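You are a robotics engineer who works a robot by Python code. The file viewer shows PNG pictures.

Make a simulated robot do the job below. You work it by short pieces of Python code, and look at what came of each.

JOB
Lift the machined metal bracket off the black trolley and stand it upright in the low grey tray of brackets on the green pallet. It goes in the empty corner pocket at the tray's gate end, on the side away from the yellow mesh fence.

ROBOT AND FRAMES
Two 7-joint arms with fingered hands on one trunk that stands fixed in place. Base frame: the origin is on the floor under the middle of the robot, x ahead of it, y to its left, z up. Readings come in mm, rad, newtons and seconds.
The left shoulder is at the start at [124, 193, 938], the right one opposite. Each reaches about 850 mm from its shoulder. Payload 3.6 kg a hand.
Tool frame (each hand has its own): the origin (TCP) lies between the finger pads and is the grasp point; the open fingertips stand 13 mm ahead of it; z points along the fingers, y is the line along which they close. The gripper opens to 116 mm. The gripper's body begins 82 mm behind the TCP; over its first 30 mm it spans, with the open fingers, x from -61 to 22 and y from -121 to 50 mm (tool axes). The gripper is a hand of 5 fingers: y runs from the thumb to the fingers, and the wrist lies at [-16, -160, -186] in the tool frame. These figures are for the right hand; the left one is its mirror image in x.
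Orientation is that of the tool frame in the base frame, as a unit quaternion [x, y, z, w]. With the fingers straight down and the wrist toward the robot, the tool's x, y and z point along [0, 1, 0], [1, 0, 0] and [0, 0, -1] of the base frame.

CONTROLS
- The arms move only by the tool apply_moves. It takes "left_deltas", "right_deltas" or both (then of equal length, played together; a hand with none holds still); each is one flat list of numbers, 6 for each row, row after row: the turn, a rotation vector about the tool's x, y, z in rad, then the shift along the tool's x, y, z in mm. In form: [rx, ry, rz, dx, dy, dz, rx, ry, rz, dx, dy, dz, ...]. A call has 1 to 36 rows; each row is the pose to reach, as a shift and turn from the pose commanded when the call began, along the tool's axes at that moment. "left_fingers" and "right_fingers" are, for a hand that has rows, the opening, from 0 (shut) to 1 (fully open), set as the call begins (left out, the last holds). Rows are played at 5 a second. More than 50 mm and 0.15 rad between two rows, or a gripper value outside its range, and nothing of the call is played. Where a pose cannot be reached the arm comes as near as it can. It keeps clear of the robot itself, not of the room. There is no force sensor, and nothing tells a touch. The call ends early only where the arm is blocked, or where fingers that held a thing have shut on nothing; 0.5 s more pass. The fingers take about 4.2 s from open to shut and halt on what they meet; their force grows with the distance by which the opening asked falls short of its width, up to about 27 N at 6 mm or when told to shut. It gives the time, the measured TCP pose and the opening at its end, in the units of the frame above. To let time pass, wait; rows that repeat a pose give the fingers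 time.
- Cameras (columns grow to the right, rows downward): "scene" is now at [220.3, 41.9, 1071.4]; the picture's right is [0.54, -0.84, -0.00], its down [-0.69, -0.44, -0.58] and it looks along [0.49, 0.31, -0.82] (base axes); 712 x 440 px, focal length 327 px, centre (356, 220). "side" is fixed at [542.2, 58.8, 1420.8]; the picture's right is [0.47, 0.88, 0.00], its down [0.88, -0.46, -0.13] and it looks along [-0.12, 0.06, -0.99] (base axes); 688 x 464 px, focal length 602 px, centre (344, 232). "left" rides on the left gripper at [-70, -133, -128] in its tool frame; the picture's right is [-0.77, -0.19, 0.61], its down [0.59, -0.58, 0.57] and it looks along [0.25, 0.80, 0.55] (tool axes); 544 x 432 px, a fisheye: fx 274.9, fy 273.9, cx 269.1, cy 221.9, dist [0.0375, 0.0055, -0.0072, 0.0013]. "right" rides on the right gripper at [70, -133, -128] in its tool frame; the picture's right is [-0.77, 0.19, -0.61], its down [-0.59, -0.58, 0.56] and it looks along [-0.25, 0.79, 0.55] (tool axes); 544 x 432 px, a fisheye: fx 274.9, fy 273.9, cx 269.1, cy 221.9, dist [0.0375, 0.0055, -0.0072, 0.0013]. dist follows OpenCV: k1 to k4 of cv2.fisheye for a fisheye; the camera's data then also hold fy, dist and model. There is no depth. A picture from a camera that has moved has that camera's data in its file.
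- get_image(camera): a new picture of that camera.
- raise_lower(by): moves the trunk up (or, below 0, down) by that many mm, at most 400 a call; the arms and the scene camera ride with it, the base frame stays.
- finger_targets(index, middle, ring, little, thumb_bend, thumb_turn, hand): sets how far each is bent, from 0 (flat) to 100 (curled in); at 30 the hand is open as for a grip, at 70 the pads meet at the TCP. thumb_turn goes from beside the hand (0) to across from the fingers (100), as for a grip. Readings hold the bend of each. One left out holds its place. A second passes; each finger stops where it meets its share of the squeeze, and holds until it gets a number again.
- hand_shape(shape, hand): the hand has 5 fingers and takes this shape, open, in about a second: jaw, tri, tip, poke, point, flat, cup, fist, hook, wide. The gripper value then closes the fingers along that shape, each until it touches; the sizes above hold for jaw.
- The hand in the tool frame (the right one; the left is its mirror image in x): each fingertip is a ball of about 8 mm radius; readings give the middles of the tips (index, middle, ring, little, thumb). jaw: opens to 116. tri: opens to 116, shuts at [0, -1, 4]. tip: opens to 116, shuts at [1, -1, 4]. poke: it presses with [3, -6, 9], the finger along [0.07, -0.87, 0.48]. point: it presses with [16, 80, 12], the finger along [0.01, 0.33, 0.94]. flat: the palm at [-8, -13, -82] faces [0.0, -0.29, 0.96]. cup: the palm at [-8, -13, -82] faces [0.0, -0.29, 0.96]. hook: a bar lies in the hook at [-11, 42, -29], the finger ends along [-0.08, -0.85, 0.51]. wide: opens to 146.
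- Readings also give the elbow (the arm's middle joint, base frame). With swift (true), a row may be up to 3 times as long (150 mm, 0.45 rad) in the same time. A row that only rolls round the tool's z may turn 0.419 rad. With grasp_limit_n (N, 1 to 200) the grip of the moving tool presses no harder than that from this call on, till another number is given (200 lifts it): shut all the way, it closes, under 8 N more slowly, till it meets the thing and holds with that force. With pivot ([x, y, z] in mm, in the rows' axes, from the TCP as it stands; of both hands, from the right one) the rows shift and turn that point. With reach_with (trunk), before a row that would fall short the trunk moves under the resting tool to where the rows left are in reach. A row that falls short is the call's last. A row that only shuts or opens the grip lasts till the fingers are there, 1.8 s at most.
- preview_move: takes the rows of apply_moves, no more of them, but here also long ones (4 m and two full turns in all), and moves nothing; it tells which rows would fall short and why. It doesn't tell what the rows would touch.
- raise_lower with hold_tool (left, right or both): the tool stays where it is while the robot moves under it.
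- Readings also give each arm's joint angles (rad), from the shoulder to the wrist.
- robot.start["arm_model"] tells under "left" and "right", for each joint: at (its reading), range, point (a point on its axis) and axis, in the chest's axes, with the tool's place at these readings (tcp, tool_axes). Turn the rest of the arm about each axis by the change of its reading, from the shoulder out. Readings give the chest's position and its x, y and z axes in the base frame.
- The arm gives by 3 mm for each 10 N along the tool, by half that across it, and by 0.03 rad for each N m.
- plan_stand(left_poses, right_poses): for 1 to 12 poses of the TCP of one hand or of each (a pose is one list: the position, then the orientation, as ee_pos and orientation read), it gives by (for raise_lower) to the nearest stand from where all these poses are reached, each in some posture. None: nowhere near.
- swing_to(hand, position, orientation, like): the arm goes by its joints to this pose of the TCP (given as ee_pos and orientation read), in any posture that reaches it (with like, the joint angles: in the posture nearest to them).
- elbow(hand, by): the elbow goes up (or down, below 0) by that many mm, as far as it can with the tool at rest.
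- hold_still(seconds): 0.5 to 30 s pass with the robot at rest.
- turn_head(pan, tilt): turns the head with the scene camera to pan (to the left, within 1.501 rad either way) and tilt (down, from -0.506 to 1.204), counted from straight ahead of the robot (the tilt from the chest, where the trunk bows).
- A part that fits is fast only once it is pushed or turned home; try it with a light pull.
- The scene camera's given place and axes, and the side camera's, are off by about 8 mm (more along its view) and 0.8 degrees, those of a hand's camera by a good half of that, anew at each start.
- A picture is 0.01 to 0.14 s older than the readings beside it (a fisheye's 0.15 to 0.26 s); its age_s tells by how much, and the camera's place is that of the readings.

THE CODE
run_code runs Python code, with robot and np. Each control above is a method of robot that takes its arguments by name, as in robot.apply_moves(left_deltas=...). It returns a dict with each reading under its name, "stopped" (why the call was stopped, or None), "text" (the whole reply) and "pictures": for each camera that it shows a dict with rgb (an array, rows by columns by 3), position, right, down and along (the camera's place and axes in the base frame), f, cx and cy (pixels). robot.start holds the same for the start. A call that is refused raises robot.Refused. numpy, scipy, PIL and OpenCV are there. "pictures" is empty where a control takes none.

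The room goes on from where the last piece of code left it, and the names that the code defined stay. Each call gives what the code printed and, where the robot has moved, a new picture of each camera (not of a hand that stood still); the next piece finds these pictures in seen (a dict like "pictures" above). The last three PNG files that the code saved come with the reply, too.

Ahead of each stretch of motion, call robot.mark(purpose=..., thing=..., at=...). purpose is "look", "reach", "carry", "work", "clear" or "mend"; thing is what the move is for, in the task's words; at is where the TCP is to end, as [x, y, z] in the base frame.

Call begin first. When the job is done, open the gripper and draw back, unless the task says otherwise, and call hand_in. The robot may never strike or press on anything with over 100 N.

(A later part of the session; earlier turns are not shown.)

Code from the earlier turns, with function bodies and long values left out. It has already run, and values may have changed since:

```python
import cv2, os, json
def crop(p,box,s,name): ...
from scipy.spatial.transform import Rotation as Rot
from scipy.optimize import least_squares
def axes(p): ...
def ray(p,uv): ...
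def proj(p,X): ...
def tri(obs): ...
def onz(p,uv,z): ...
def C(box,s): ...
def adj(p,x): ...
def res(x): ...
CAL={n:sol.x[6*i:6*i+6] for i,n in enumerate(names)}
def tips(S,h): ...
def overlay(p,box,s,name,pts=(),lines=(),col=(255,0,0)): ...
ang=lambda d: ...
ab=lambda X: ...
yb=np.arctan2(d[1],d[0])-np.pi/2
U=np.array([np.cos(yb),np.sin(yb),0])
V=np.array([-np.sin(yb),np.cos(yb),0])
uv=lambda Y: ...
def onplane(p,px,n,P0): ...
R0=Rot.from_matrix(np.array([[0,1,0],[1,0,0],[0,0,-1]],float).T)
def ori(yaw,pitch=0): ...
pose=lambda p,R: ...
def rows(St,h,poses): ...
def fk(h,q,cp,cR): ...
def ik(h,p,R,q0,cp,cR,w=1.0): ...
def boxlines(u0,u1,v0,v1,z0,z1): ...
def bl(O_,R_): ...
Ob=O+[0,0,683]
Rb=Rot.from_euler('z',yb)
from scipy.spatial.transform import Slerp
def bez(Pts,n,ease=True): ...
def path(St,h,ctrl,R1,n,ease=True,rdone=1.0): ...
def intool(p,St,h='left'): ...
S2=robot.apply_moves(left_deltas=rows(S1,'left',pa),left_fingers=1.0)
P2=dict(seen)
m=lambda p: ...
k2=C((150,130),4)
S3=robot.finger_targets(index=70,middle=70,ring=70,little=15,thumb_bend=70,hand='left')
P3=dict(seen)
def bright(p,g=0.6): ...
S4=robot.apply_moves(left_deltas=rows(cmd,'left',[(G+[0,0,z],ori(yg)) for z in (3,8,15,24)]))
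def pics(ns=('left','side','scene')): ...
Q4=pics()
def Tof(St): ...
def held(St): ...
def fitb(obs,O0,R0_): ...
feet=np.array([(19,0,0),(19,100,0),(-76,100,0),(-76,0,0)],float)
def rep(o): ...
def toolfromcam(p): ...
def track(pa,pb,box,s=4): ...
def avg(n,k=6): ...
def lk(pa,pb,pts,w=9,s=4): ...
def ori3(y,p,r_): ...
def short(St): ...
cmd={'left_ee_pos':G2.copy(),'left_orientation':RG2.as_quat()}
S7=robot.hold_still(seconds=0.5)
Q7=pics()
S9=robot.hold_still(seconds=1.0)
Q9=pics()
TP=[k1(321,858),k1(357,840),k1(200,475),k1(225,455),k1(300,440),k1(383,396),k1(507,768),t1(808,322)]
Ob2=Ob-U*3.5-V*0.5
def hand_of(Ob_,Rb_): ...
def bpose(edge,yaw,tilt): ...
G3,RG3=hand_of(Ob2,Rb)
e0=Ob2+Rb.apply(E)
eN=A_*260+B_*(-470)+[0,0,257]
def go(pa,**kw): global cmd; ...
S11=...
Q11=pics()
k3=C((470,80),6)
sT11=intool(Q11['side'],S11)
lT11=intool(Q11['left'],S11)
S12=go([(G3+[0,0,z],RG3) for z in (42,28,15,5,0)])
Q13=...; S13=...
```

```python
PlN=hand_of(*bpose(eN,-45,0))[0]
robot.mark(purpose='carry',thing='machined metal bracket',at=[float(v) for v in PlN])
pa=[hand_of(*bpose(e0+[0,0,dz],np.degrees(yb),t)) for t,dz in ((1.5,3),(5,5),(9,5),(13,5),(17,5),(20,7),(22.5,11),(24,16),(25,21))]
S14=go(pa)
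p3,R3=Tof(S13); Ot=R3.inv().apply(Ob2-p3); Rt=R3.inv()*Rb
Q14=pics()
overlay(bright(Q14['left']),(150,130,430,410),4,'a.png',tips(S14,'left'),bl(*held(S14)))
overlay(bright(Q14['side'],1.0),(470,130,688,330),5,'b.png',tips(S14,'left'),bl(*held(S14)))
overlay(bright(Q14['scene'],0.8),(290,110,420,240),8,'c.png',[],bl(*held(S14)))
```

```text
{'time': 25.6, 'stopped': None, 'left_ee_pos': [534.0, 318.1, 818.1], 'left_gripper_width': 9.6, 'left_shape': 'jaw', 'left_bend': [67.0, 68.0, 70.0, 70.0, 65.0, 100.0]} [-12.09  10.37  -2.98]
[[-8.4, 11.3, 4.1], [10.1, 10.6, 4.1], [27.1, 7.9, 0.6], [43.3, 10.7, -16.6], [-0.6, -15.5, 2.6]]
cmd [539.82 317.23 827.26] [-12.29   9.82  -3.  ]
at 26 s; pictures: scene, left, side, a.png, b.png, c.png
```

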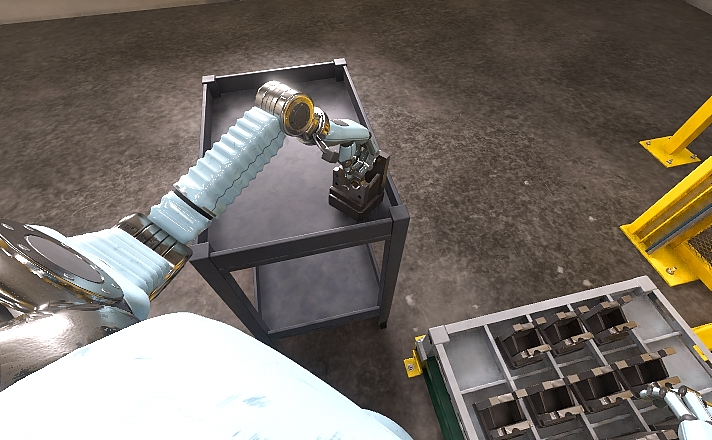

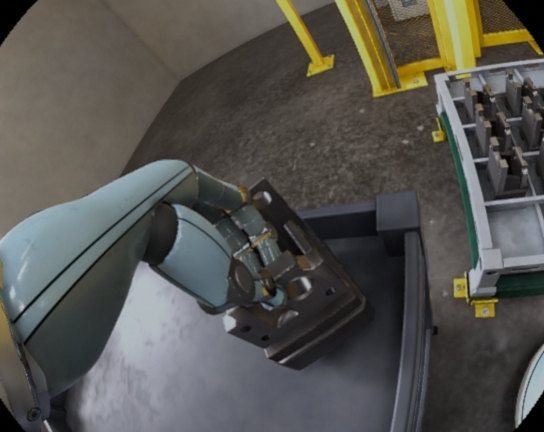

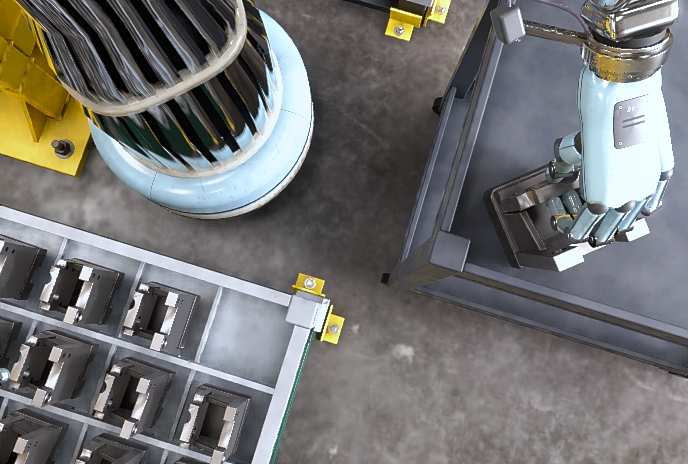

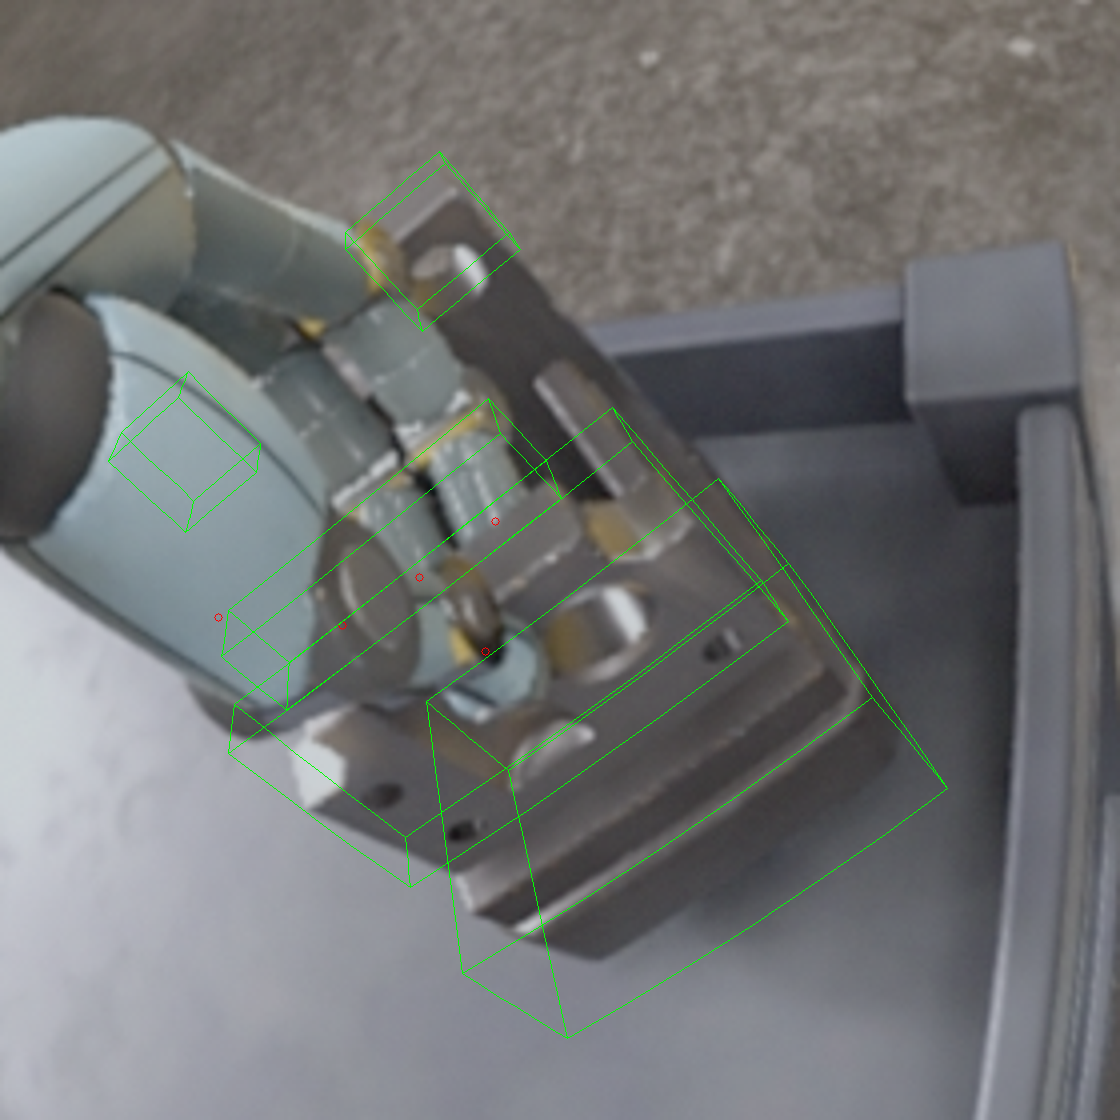

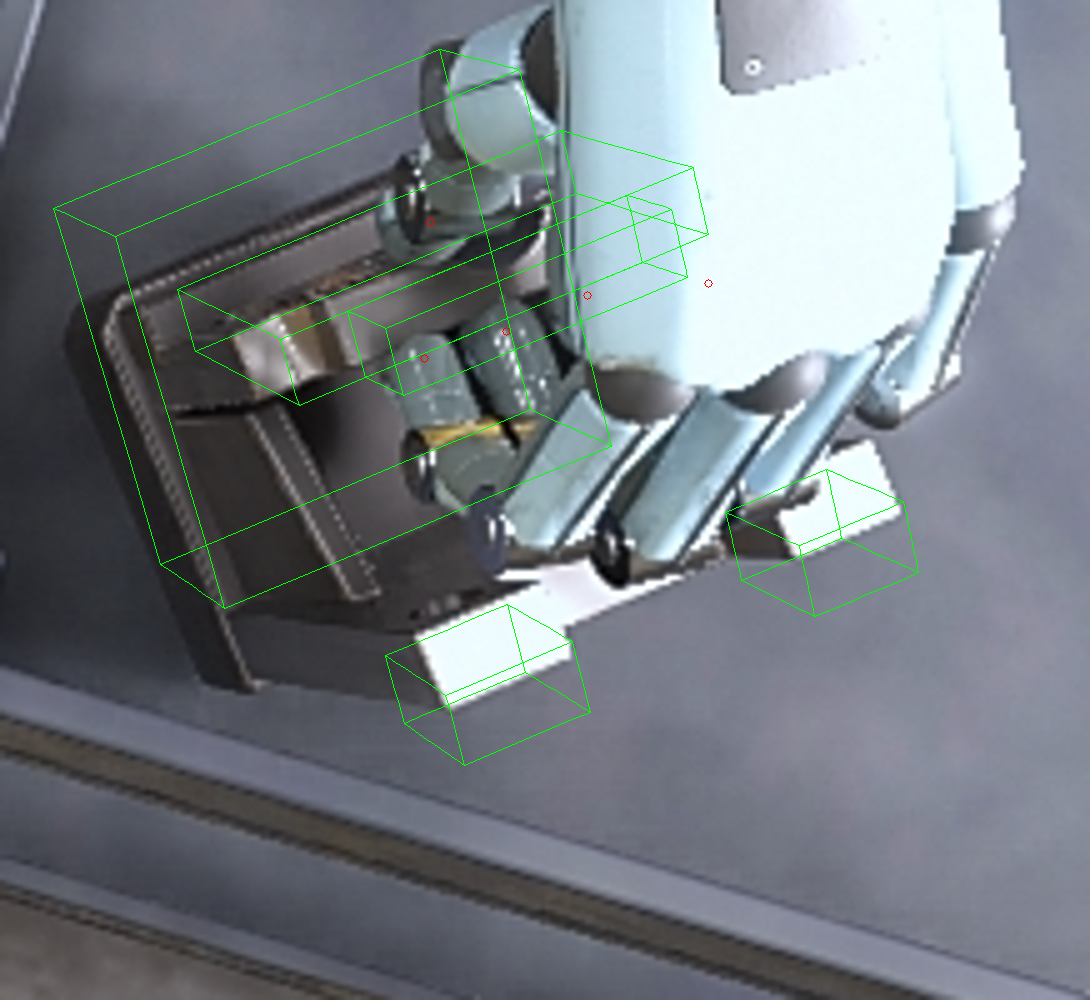

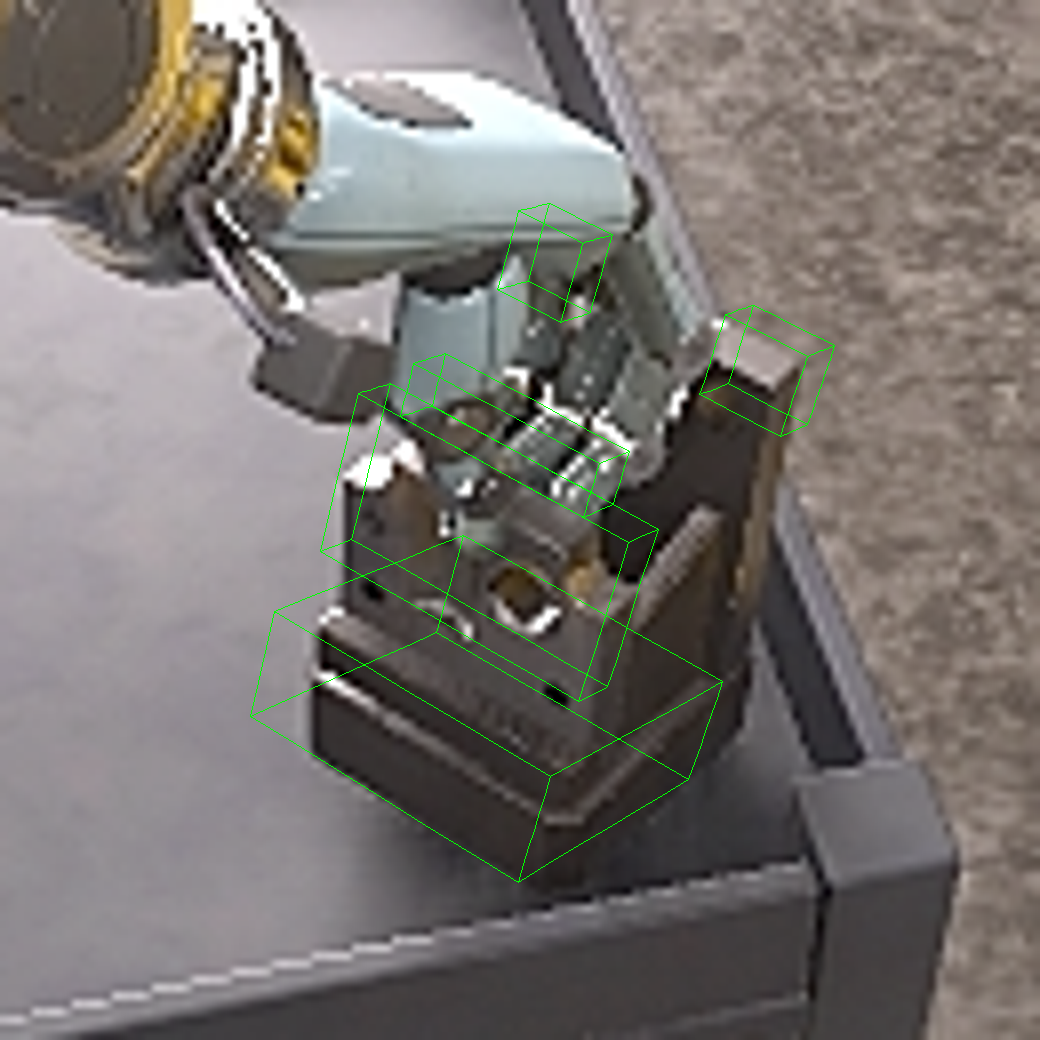

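```python
crop(bright(avg('left')),(200,160,400,380),5,'a.png')
crop(bright(avg('side'),0.8),(470,130,688,330),5,'b.png')
k4=C((470,130),5);k5=C((290,110),8)
L14=dict(bigFO=(462,193),bigBO=(455,183),shB=(557,487),shF=(578,540),stepF=(692,522),step2F=(305,810),sh2F=(343,757),baseL=(517,930),baseLlow=(598,960))
D14=dict(bigFO=(416,637),bigBO=(449,708),bigBI=(573,653),smFO=(872,440),smBO=(903,510),smBI=(797,557),stepF=(232,338),stepB=(262,400),baseB=(255,690),baseBlow=(203,688))
C14=dict(bigFO=(768,390),bigBO=(800,372),step2F=(343,481),baseL=(312,672),baseLlow=(311,752))
obs=[(Q14['left'],k,k2(*v)) for k,v in L14.items()]+[(Q14['side'],k,k4(*v)) for k,v in D14.items()]+[(Q14['scene'],k,k5(*v)) for k,v in C14.items()]
o14=fitb(obs,*held(S14));rep(o14)
rep(fitb(obs[9:],*held(S14)));rep(fitb(obs[:9],*held(S14)))
print('tips in bracket',o14[1].inv().apply(tips(S14,'left')-o14[0]))
print('feet',[uv(f) for f in o14[0]+o14[1].apply(feet)])
print('com',uv(o14[0]+o14[1].apply([-25.6,50,47])),'tcp',uv(np.array(S14['left_ee_pos'])))
print(toolfromcam(robot.get_image(camera='left')['pictures']['left']))
print(S13['text']);print(S14['text'])
print(lk(Q14['side'],avg('side'),[k4(*v) for v in D14.values()]))
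```

```text
O [568.75 271.14 686.43] ypr [-5.42  8.15 -0.62] rms 1.54 feet z [683.74 682.66 696.14 697.21]
O [569.25 272.01 683.39] ypr [-4.95  8.   -0.44] rms 0.45 feet z [680.74 679.98 693.2  693.97]
O [568.85 271.14 686.17] ypr [-5.59  8.39 -0.83] rms 2.28 feet z [683.39 681.96 695.82 697.25]
tips in bracket [[-47.22  32.4  120.92]
 [-45.82  50.86 120.49]
 [-46.43  68.12 123.67]
 [-41.08  84.24 140.34]
 [-72.87  43.23 123.32]]
feet [array([ 39.76,  -0.64, 683.74]), array([ 39.59,  99.36, 682.66]), array([-54.45,  99.34, 696.14]), array([-54.28,  -0.65, 697.21])]
com [  2.19  49.86 736.05] tcp [-18.08  42.82 818.1 ]
(array([533.65, 316.41, 817.66]), array([-12.14,  10.62,  -2.94]))
time: 23.4
left_ee_pos: [490.4, 322.5, 784.2]
left_orientation: [0.772, 0.623, 0.081, 0.101]
left_gripper_width: 12.3
left_shape: jaw
left_bend: [65.0, 66.0, 67.0, 68.0, 66.0, 100.0]
left_fingertips: [[-8.4, 15.1, 4.0], [10.1, 13.7, 3.9], [27.2, 13.6, -1.1], [44.1, 14.4, -16.5], [0.1, -14.6, 3.0]]
left_joint angles: [-0.14, 0.572, 0.087, 1.782, 0.969, -0.524, -0.433]
left_elbow: [7.0, 364.6, 944.6]
right_ee_pos: [354.8, -318.3, 739.7]
right_orientation: [0.707, 0.707, 0.001, 0.001]
right_gripper_width: 115.9
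right_shape: jaw
right_bend: [30.0, 30.0, 30.0, 30.0, 30.0, 98.0]
right_fingertips: [[8.5, 65.9, 5.0], [-9.9, 66.3, 5.3], [-27.6, 65.6, -0.6], [-43.5, 66.2, -20.1], [0.1, -66.6, 4.8]]
right_joint angles: [-0.459, 0.592, 0.003, 2.089, 0.37, -0.663, 0.237]
right_elbow: [-89.0, -359.0, 973.2]
left joints allow a turn about the tool's z of: [2.793, -0.524]
trunk travel left (down, up): [-397.0, 365.0]
chest position: [24.8, 0.1, 1204.8]
chest axes: [[0.9967, -0.0003, -0.0814], [0.0003, 1.0, 0.0], [0.0814, 0.0, 0.9967]]
head pan, tilt: [0.567, 0.956]
time: 25.6
left_ee_pos: [534.0, 318.1, 818.1]
left_orientation: [0.773, 0.628, -0.077, -0.054]
left_gripper_width: 9.6
left_shape: jaw
left_bend: [67.0, 68.0, 70.0, 70.0, 65.0, 100.0]
left_fingertips: [[-8.4, 11.3, 4.1], [10.1, 10.6, 4.1], [27.1, 7.9, 0.6], [43.3, 10.7, -16.6], [-0.6, -15.5, 2.6]]
left_joint angles: [0.262, 0.689, 0.026, 1.688, 0.794, -1.194, -0.056]
left_elbow: [135.0, 385.8, 970.1]
right_ee_pos: [355.1, -317.7, 739.9]
right_orientation: [0.707, 0.707, 0.0, 0.001]
right_gripper_width: 115.9
right_shape: jaw
right_bend: [30.0, 30.0, 30.0, 30.0, 30.0, 98.0]
right_fingertips: [[8.5, 65.9, 5.0], [-9.9, 66.3, 5.3], [-27.6, 65.6, -0.6], [-43.5, 66.2, -20.1], [0.1, -66.6, 4.8]]
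right_joint angles: [-0.457, 0.592, 0.003, 2.091, 0.37, -0.663, 0.237]
right_elbow: [-89.0, -359.0, 973.2]
left joints allow a turn about the tool's z of: [1.047, -2.094]
trunk travel left (down, up): [-397.0, 365.0]
chest position: [24.9, 1.6, 1205.1]
chest axes: [[0.9967, -0.0003, -0.0816], [0.0003, 1.0, -0.0006], [0.0816, 0.0006, 0.9967]]
head pan, tilt: [0.567, 0.956]
[[-0.    0.  ]
 [ 0.   -0.  ]
 [-0.01  0.  ]
 [ 0.    0.  ]
 [-0.   -0.  ]
 [ 0.   -0.  ]
 [-0.01  0.01]
 [ 0.   -0.  ]
 [ 0.02  0.02]
 [ 0.02  0.01]]
at 26 s; pictures: a.png, b.png
```

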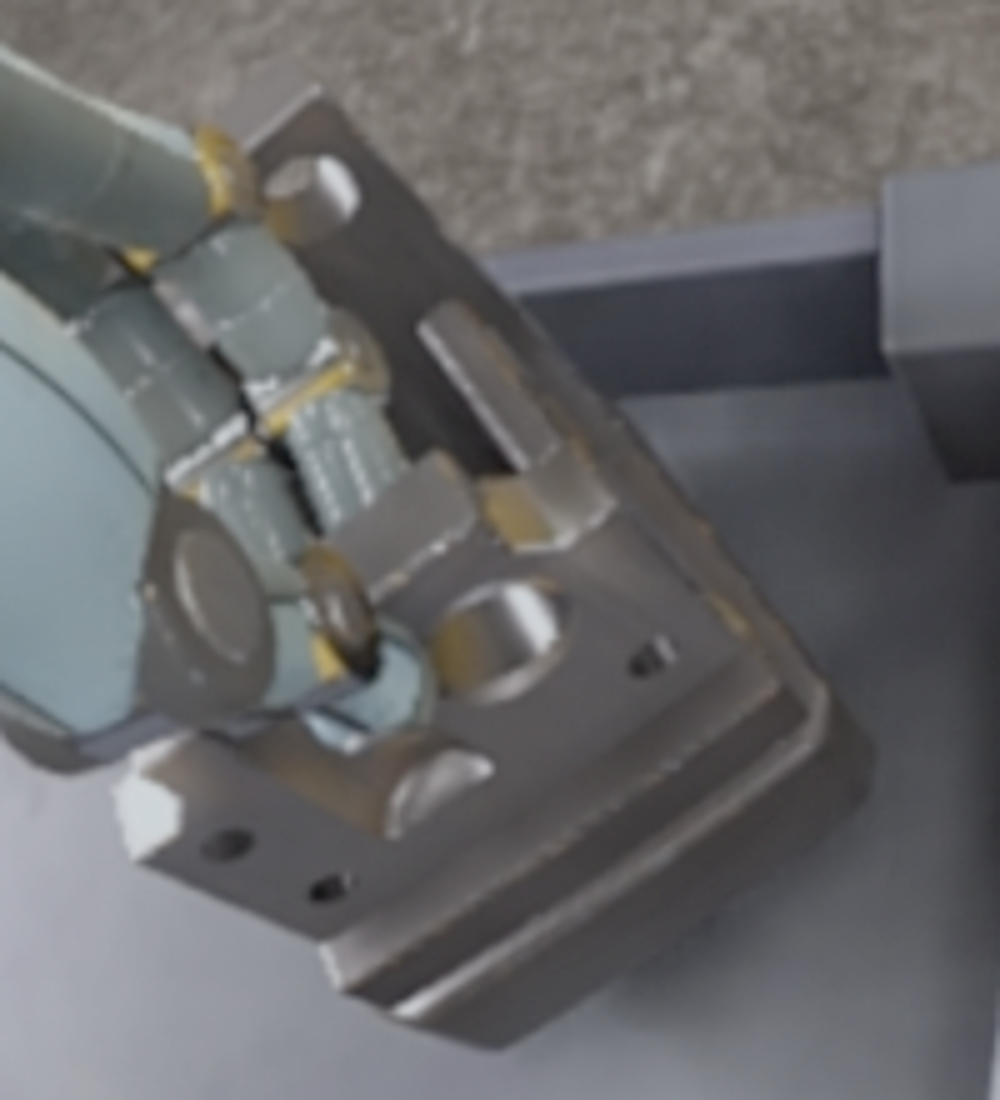

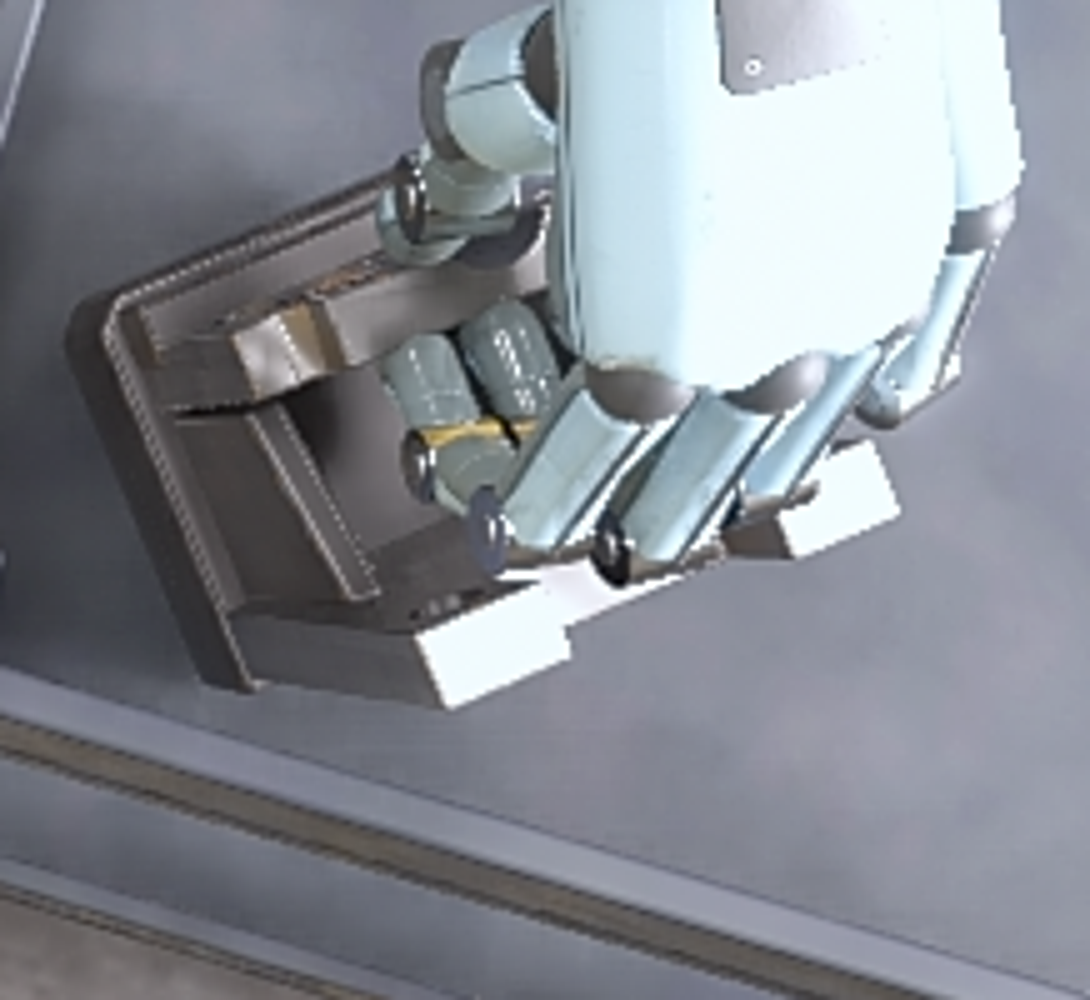

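```python
A14={n:adj(avg(n),CAL[n]) for n in ('left','side','scene')}
c14=(cmd['left_ee_pos'].copy(),Rot.from_quat(cmd['left_orientation']))
tgt=c14[0]+[0,0,-10]-U*2
robot.mark(purpose='mend',thing='machined metal bracket',at=[float(v) for v in tgt])
S15=go([((c14[0]+tgt)/2,c14[1]),(tgt,c14[1])])
A15={n:adj(avg(n),CAL[n]) for n in ('left','side','scene')}
print(toolfromcam(robot.get_image(camera='left')['pictures']['left']))
print(fk('left',S15['left_joint angles'],np.array(S15['chest position']),np.array(S15['chest axes']).T)[0],S15['left_joint angles'])
print(lk(A14['side'],A15['side'],[k4(*v) for v in D14.values()]))
print('hand',lk(A14['side'],A15['side'],[(620,143),(632,122),(566,150),(568,235),(625,62),(510,22)],w=15))
```

```text
{'time': 26.3, 'stopped': None, 'left_ee_pos': [530.3, 317.0, 815.6], 'left_gripper_width': 9.8, 'left_shape': 'jaw', 'left_bend': [68.0, 69.0, 70.0, 70.0, 65.0, 100.0]} [-12.06  10.07  -2.78]
[[-7.9, 10.4, 5.1], [10.2, 10.2, 3.8], [26.4, 7.1, -2.0], [43.3, 10.7, -16.6], [-1.0, -17.3, 2.3]]
cmd [537.82 317.41 817.26] [-12.29   9.82  -3.  ]
(array([529.26, 317.44, 814.97]), array([-12.06,  10.23,  -2.86]))
[529.44 317.42 814.76] [0.253, 0.672, 0.038, 1.686, 0.785, -1.189, -0.075]
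[[-2.17 -4.74]
 [-2.09 -4.64]
 [-2.   -4.69]
 [-3.44 -3.67]
 [-2.05 -4.62]
 [-2.09 -4.6 ]
 [-2.37 -3.24]
 [-1.86 -2.83]
 [-0.4  -1.03]
 [-0.05 -0.18]]
hand [[-4.05 -3.57]
 [-5.08 -3.11]
 [-3.31 -3.07]
 [-3.01 -3.21]
 [-5.01 -3.24]
 [-3.95 -2.78]]
at 26 s; pictures: scene, left, side
```

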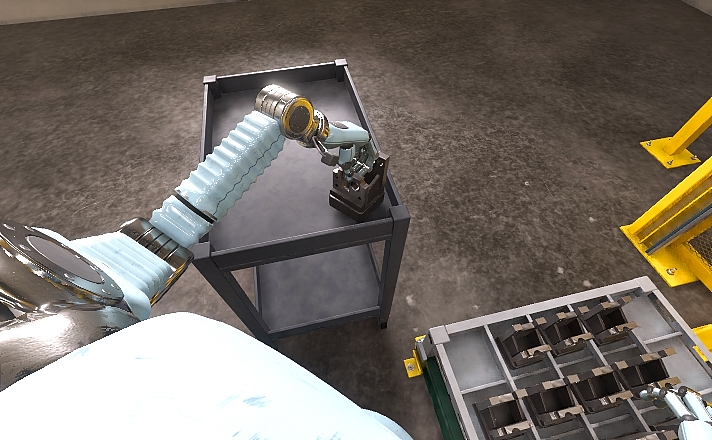

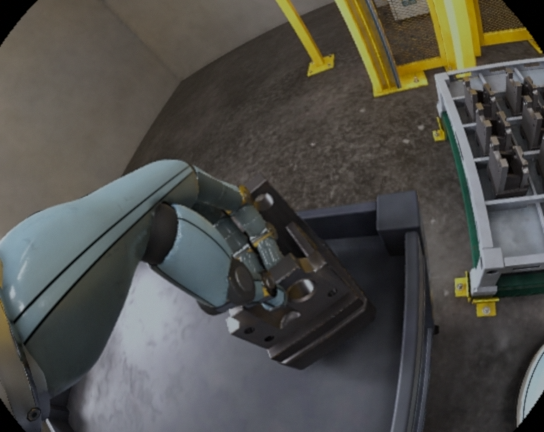

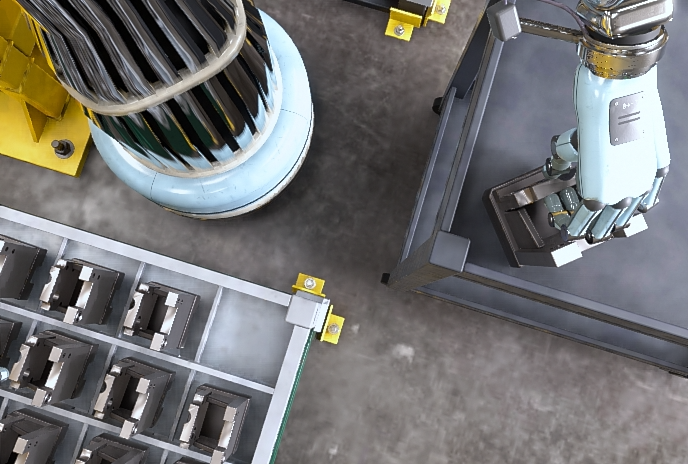

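```python
c15=(cmd['left_ee_pos'].copy(),Rot.from_quat(cmd['left_orientation']))
tgt=np.array([517.5,318.6,808.5]); Rn=Rot.from_rotvec(-V*np.radians(6))*c15[1]
robot.mark(purpose='mend',thing='machined metal bracket',at=[float(v) for v in tgt])
sl=Slerp([0,1],Rot.concatenate([c15[1],Rn]))
S16=go([(c15[0]+(tgt-c15[0])*k+[0,0,dz],sl(k)) for k,dz in ((.25,2),(.5,3),(.72,3),(.9,2),(1,0))])
def meas(St):
    a_=toolfromcam(robot.get_image(camera='left')['pictures']['left']); p,R,_=fk('left',St['left_joint angles'],np.array(St['chest position']),np.array(St['chest axes']).T)
    pm=np.mean([a_[0],p,St['left_ee_pos']],0); em=np.mean([a_[1],(R*R0.inv()).as_euler('ZYX',degrees=True),(Rot.from_quat(St['left_orientation'])*R0.inv()).as_euler('ZYX',degrees=True)],0)
    print('measured',pm,em,'give',pm-cmd['left_ee_pos'],em-(Rot.from_quat(cmd['left_orientation'])*R0.inv()).as_euler('ZYX',degrees=True)); return pm
meas(S16)
A16={n:adj(avg(n),CAL[n]) for n in ('left','side','scene')}
print(lk(A14['side'],A16['side'],[k4(*v) for v in D14.values()]))
crop(bright(A16['side'],0.8),(470,130,688,330),5,'b.png')
crop(bright(A16['scene'],0.7),(290,110,420,240),8,'c.png')
crop(bright(A16['left']),(150,130,430,410),4,'a.png')
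```

```text
{'time': 27.8, 'stopped': None, 'left_ee_pos': [516.7, 318.1, 806.3], 'left_gripper_width': 9.7, 'left_shape': 'jaw', 'left_bend': [68.0, 69.0, 70.0, 70.0, 65.0, 100.0]} [-11.86   3.85  -2.19]
[[-7.9, 10.4, 5.1], [10.2, 10.2, 3.8], [26.7, 8.6, -0.8], [43.3, 10.7, -16.6], [-1.0, -17.3, 2.3]]
cmd [517.5 318.6 808.5] [-12.2    3.87  -2.28]
measured [516.99 318.47 807.16] [-11.84   3.96  -2.23] give [-0.51 -0.13 -1.34] [0.36 0.09 0.05]
[[  -9.72  -19.32]
 [  -8.96  -19.17]
 [-135.7   -40.01]
 [ -10.26  -18.87]
 [  -9.33  -18.66]
 [  -9.19  -18.72]
 [  -9.36  -11.34]
 [  -8.35  -10.67]
 [  -2.02   -3.83]
 [  -0.7    -0.65]]
at 28 s; pictures: scene, left, side, b.png, c.png, a.png
```

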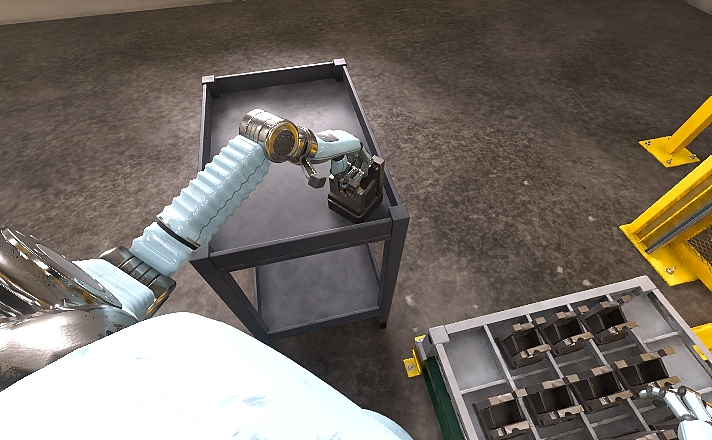

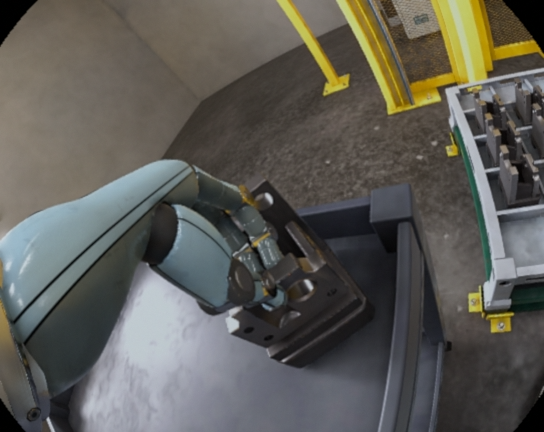

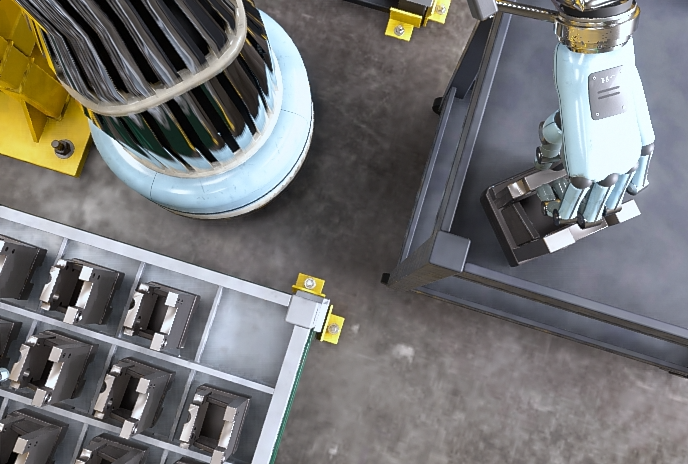

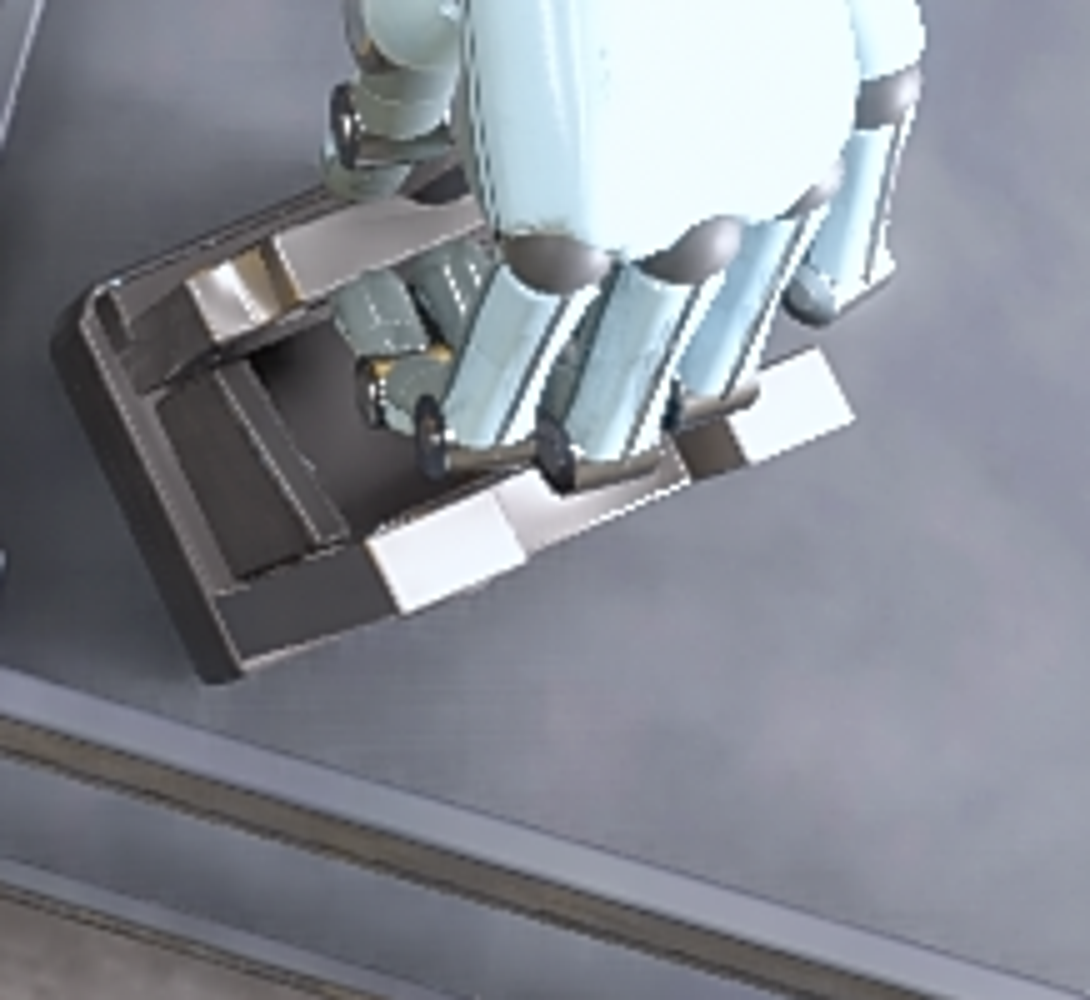

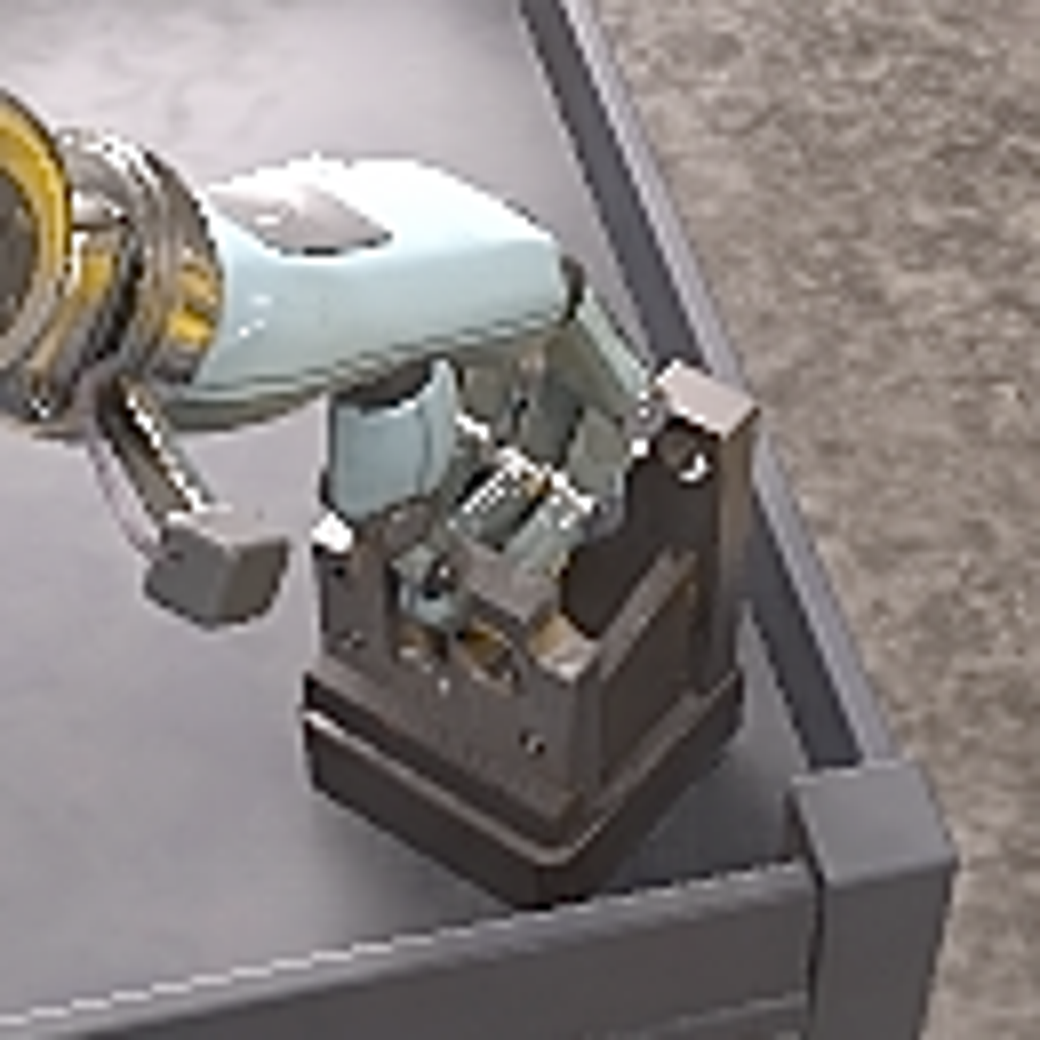

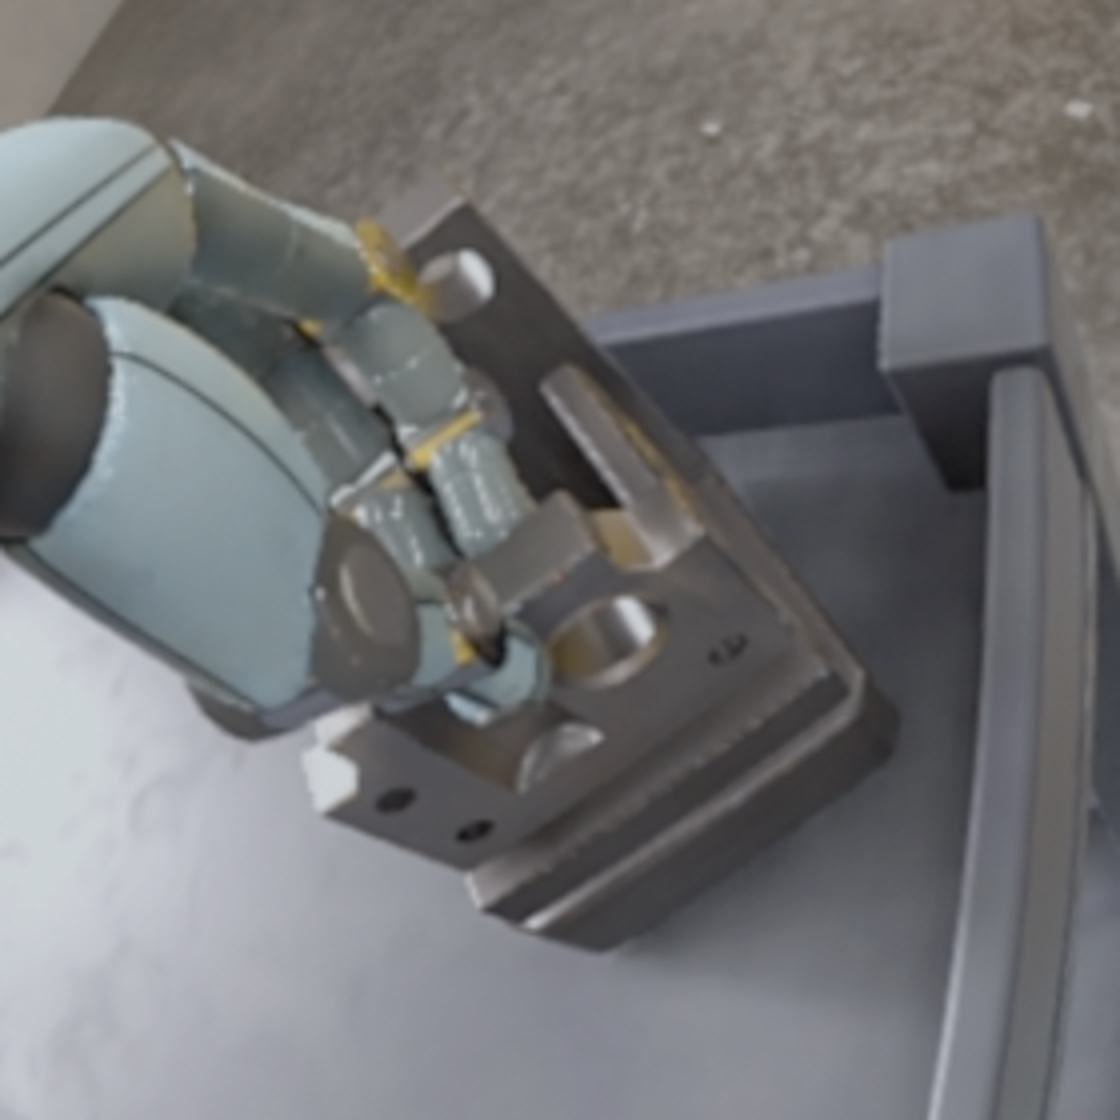

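```python
def gray(p): return cv2.cvtColor(bright(p,0.7)['rgb'],cv2.COLOR_RGB2GRAY)
def camshift(pa,pb,mask,zfun):
    ga,gb=[cv2.resize(gray(p),None,fx=2,fy=2,interpolation=cv2.INTER_CUBIC) for p in (pa,pb)]
    pts=cv2.goodFeaturesToTrack(ga,500,0.01,14,mask=cv2.resize(mask,None,fx=2,fy=2,interpolation=cv2.INTER_NEAREST))
    nb,st,er=cv2.calcOpticalFlowPyrLK(ga,gb,pts,None,winSize=(31,31),maxLevel=2)
    ua=(pts[st[:,0]==1,0]+.5)/2-.5;ub=(nb[st[:,0]==1,0]+.5)/2-.5
    Xs=np.array([onz(pa,u_,zfun(u_)) for u_ in ua])
    def f(x):
        q=dict(pa);M=Rot.from_rotvec(x[3:]*1e-3).as_matrix()@axes(pa);q['right'],q['down'],q['along']=M.T;q['position']=pa['position']+x[:3]
        return np.r_[(proj(q,Xs)-ub).ravel(),x[:3]*0.02]
    s=least_squares(f,np.zeros(6),loss='soft_l1',f_scale=0.1);return s.x
mask=np.zeros((440,712),np.uint8);mask[20:220,10:170]=255;mask[10:260,430:600]=255;mask[280:380,440:620]=255;mask[5:50,170:430]=255
zf=lambda u_:320 if u_[1]>270 else 0
for n,p,St in (('S2',P2,S2),('S3',P3,S3),('S4',Q4,S4),('S7',Q7,S7),('S9',Q9,S9),('S11',Q11,S11),('S13',Q13,S13),('S14',A14,S14),('S15',A15,S15),('S16',A16,S16)):
    print(n,camshift(Q11['scene'],p['scene'],mask,zf),St['chest position'],1e3*Rot.from_matrix(np.array(St['chest axes']).T).as_rotvec(),St['right_ee_pos'])
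print(S15['text'])
```

```text
S2 [-0.26  0.04  1.56  0.08  0.18 -0.38] [25.2, -0.3, 1205.2] [ 0.25 80.69 -0.35] [355.1, -318.2, 740.1]
S3 [-0.09  0.59  0.85 -0.25  0.21  0.17] [23.1, 1.2, 1204.7] [-0.3  80.99  0.3 ] [355.2, -317.0, 740.2]
S4 [ 2.52  1.07  1.3  -0.81  2.18 -1.62] [25.8, 0.6, 1204.8] [-0.45 82.69 -1.55] [357.8, -318.5, 738.2]
S7 [-0.56  0.14  0.27  0.06 -0.25  0.25] [23.9, 0.0, 1204.4] [ 0.1  80.89  0.4 ] [354.5, -318.0, 739.9]
S9 [-0.33  0.13  0.25 -0.03 -0.17 -0.03] [24.1, 0.1, 1204.4] [ 0.   81.09  0.  ] [354.6, -318.0, 740.0]
S11 [-0. -0.  0.  0. -0. -0.] [24.4, 0.1, 1204.4] [ 0.   81.39  0.  ] [354.6, -318.2, 739.9]
S13 [ 0.4   0.11  0.63 -0.06  0.45 -0.3 ] [24.8, 0.1, 1204.8] [ 0.   81.49 -0.3 ] [354.8, -318.3, 739.7]
S14 [ 0.61  0.5   0.02 -0.45  0.43 -0.24] [24.9, 1.6, 1205.1] [-0.6  81.69 -0.3 ] [355.1, -317.7, 739.9]
S15 [-2.39 -0.3   0.32  0.29 -1.55  1.44] [22.0, 0.6, 1204.6] [ 0.   79.59  1.5 ] [354.3, -317.6, 739.7]
S16 [ 0.31  0.24  0.84 -0.33  0.23 -0.97] [24.5, 0.7, 1205.7] [-0.15 81.09 -1.2 ] [354.8, -317.8, 739.2]
time: 26.3
left_ee_pos: [530.3, 317.0, 815.6]
left_orientation: [0.773, 0.628, -0.074, -0.053]
left_gripper_width: 9.8
left_shape: jaw
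left_bend: [68.0, 69.0, 70.0, 70.0, 65.0, 100.0]
left_fingertips: [[-7.9, 10.4, 5.1], [10.2, 10.2, 3.8], [26.4, 7.1, -2.0], [43.3, 10.7, -16.6], [-1.0, -17.3, 2.3]]
left_joint angles: [0.253, 0.672, 0.038, 1.686, 0.785, -1.189, -0.075]
left_elbow: [130.9, 383.4, 971.0]
right_ee_pos: [354.3, -317.6, 739.7]
right_orientation: [0.706, 0.708, 0.001, 0.001]
right_gripper_width: 115.9
right_shape: jaw
right_bend: [30.0, 30.0, 30.0, 30.0, 30.0, 98.0]
right_fingertips: [[8.5, 65.9, 5.0], [-9.9, 66.3, 5.3], [-27.6, 65.6, -0.6], [-43.5, 66.2, -20.1], [0.1, -66.6, 4.8]]
right_joint angles: [-0.459, 0.592, 0.003, 2.087, 0.37, -0.661, 0.237]
right_elbow: [-92.8, -363.1, 972.1]
left joints allow a turn about the tool's z of: [1.047, -2.094]
trunk travel left (down, up): [-397.0, 365.0]
chest position: [22.0, 0.6, 1204.6]
chest axes: [[0.9968, 0.0015, -0.0795], [-0.0015, 1.0, 0.0001], [0.0795, 0.0001, 0.9968]]
head pan, tilt: [0.567, 0.956]
at 28 s; pictures: none, as the robot has not moved
```

```python
D16=dict(bigFO=(366,541),bigBO=(402,615),bigBI=(527,560),smFO=(821,347),smBO=(857,418),smBI=(750,466),stepF=(185,282),stepB=(217,347),shF=(270,238),baseB=(245,672),baseBlow=(203,686))
C16=dict(bigFO=(722,428),bigBO=(755,405),bigFI=(657,383),bigBI=(685,362),step2F=(313,541),baseL=(303,710),baseLlow=(313,787),stepF=(567,681),shF=(533,622))
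o16=fitb([(A16['side'],k,k4(*v)) for k,v in D16.items()]+[(A16['scene'],k,k5(*v)) for k,v in C16.items()],Ob,Rb);rep(o16)
yb3=o16[1].as_euler('ZYX',degrees=True)[0];Rb3=Rot.from_euler('z',yb3,degrees=True);U3=Rb3.apply([1,0,0]);V3=Rb3.apply([0,1,0])
Ob3=o16[0]+o16[1].apply([-30,50,110])-Rb3.apply([-30,50,110]);Ob3[2]=683;Ob3-=U3*2
print(Ob3,'tips',Rb3.inv().apply(tips(S16,'left')-Ob3))
G4,RG4=hand_of(Ob3,Rb3)
robot.mark(purpose='mend',thing='machined metal bracket',at=[float(v) for v in G4])
c16=(cmd['left_ee_pos'].copy(),Rot.from_quat(cmd['left_orientation']))
sl=Slerp([0,1],Rot.concatenate([c16[1],RG4]))
S17=go([(c16[0]+(G4-c16[0])*k,sl(kr)) for k,kr in ((0,.1),(0,.35),(.1,.65),(.4,.9),(.75,1),(1,1))],left_fingers=0.3,grasp_limit_n=10)
meas(S17);print(Rb3.inv().apply(tips(S17,'left')-Ob3))
A17={n:adj(avg(n),CAL[n]) for n in ('left','side','scene')}
S18=robot.finger_targets(thumb_bend=75,hand='left');short(S18);meas(S18)
A18={n:adj(avg(n),CAL[n]) for n in ('left','side','scene')}
print(Rb3.inv().apply(tips(S18,'left')-Ob3))
TP2=[k4(*v) for v in D16.values()]
print(lk(A16['side'],A18['side'],TP2))
print('trunk',camshift(A17['scene'],A18['scene'],mask,zf))
```

```text
O [568.73 270.81 682.76] ypr [-4.84  0.12 -0.39] rms 0.58 feet z [682.72 682.04 682.23 682.91]
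[567.03 271.71 683.  ] tips [[-45.07  32.73 117.82]
 [-43.01  50.75 118.44]
 [-42.3   67.45 122.5 ]
 [-37.11  84.13 137.48]
 [-71.48  43.03 122.21]]
{'time': 29.5, 'stopped': None, 'left_ee_pos': [511.2, 319.3, 782.4], 'left_gripper_width': 36.0, 'left_shape': 'jaw', 'left_bend': [58.0, 58.0, 58.0, 58.0, 57.0, 100.0]} [-11.86 -15.04  -0.07]
[[-7.7, 25.3, 4.4], [10.3, 25.3, 3.9], [27.3, 25.9, -0.5], [42.9, 28.7, -16.5], [0.0, -27.7, 4.1]]
cmd [512.66 319.46 783.  ] [-11.84 -15.     0.  ]
measured [510.88 319.27 782.77] [-11.84 -14.93  -0.07] give [-1.78 -0.19 -0.23] [-0.    0.07 -0.07]
[[-35.21  31.94 101.72]
 [-33.13  49.82 102.18]
 [-31.6   66.77 106.57]
 [-31.12  82.45 122.73]
 [-85.14  45.85  88.25]]
{'time': 30.8, 'stopped': None, 'left_ee_pos': [509.3, 319.8, 779.6], 'left_gripper_width': 21.6, 'left_shape': 'fingers', 'left_bend': [58.0, 58.0, 58.0, 58.0, 70.0, 100.0]} [-11.69 -14.56  -0.14]
[[-7.7, 25.3, 4.4], [10.3, 25.3, 3.9], [27.3, 25.9, -0.5], [42.9, 28.7, -16.5], [-1.8, -11.1, 3.6]]
measured [508.43 319.83 779.84] [-11.73 -14.5   -0.17] give [-4.24  0.37 -3.16] [ 0.11  0.5  -0.17]
[[-37.09  32.35  98.72]
 [-35.06  50.23  99.16]
 [-33.54  67.18 103.53]
 [-32.97  82.87 119.68]
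 [-71.57  42.43  90.33]]
[[ 0.05  0.07]
 [-0.06  0.05]
 [17.09 -8.32]
 [-0.01 -0.33]
 [ 0.01  0.01]
 [ 0.01  0.04]
 [ 0.01  0.12]
 [ 0.06 -0.16]
 [ 0.04  0.05]
 [-0.06 -0.05]
 [-0.03 -0.04]]
trunk [-0.68  0.21 -0.32 -0.05 -0.44  0.81]
at 31 s; pictures: scene, left, side
```

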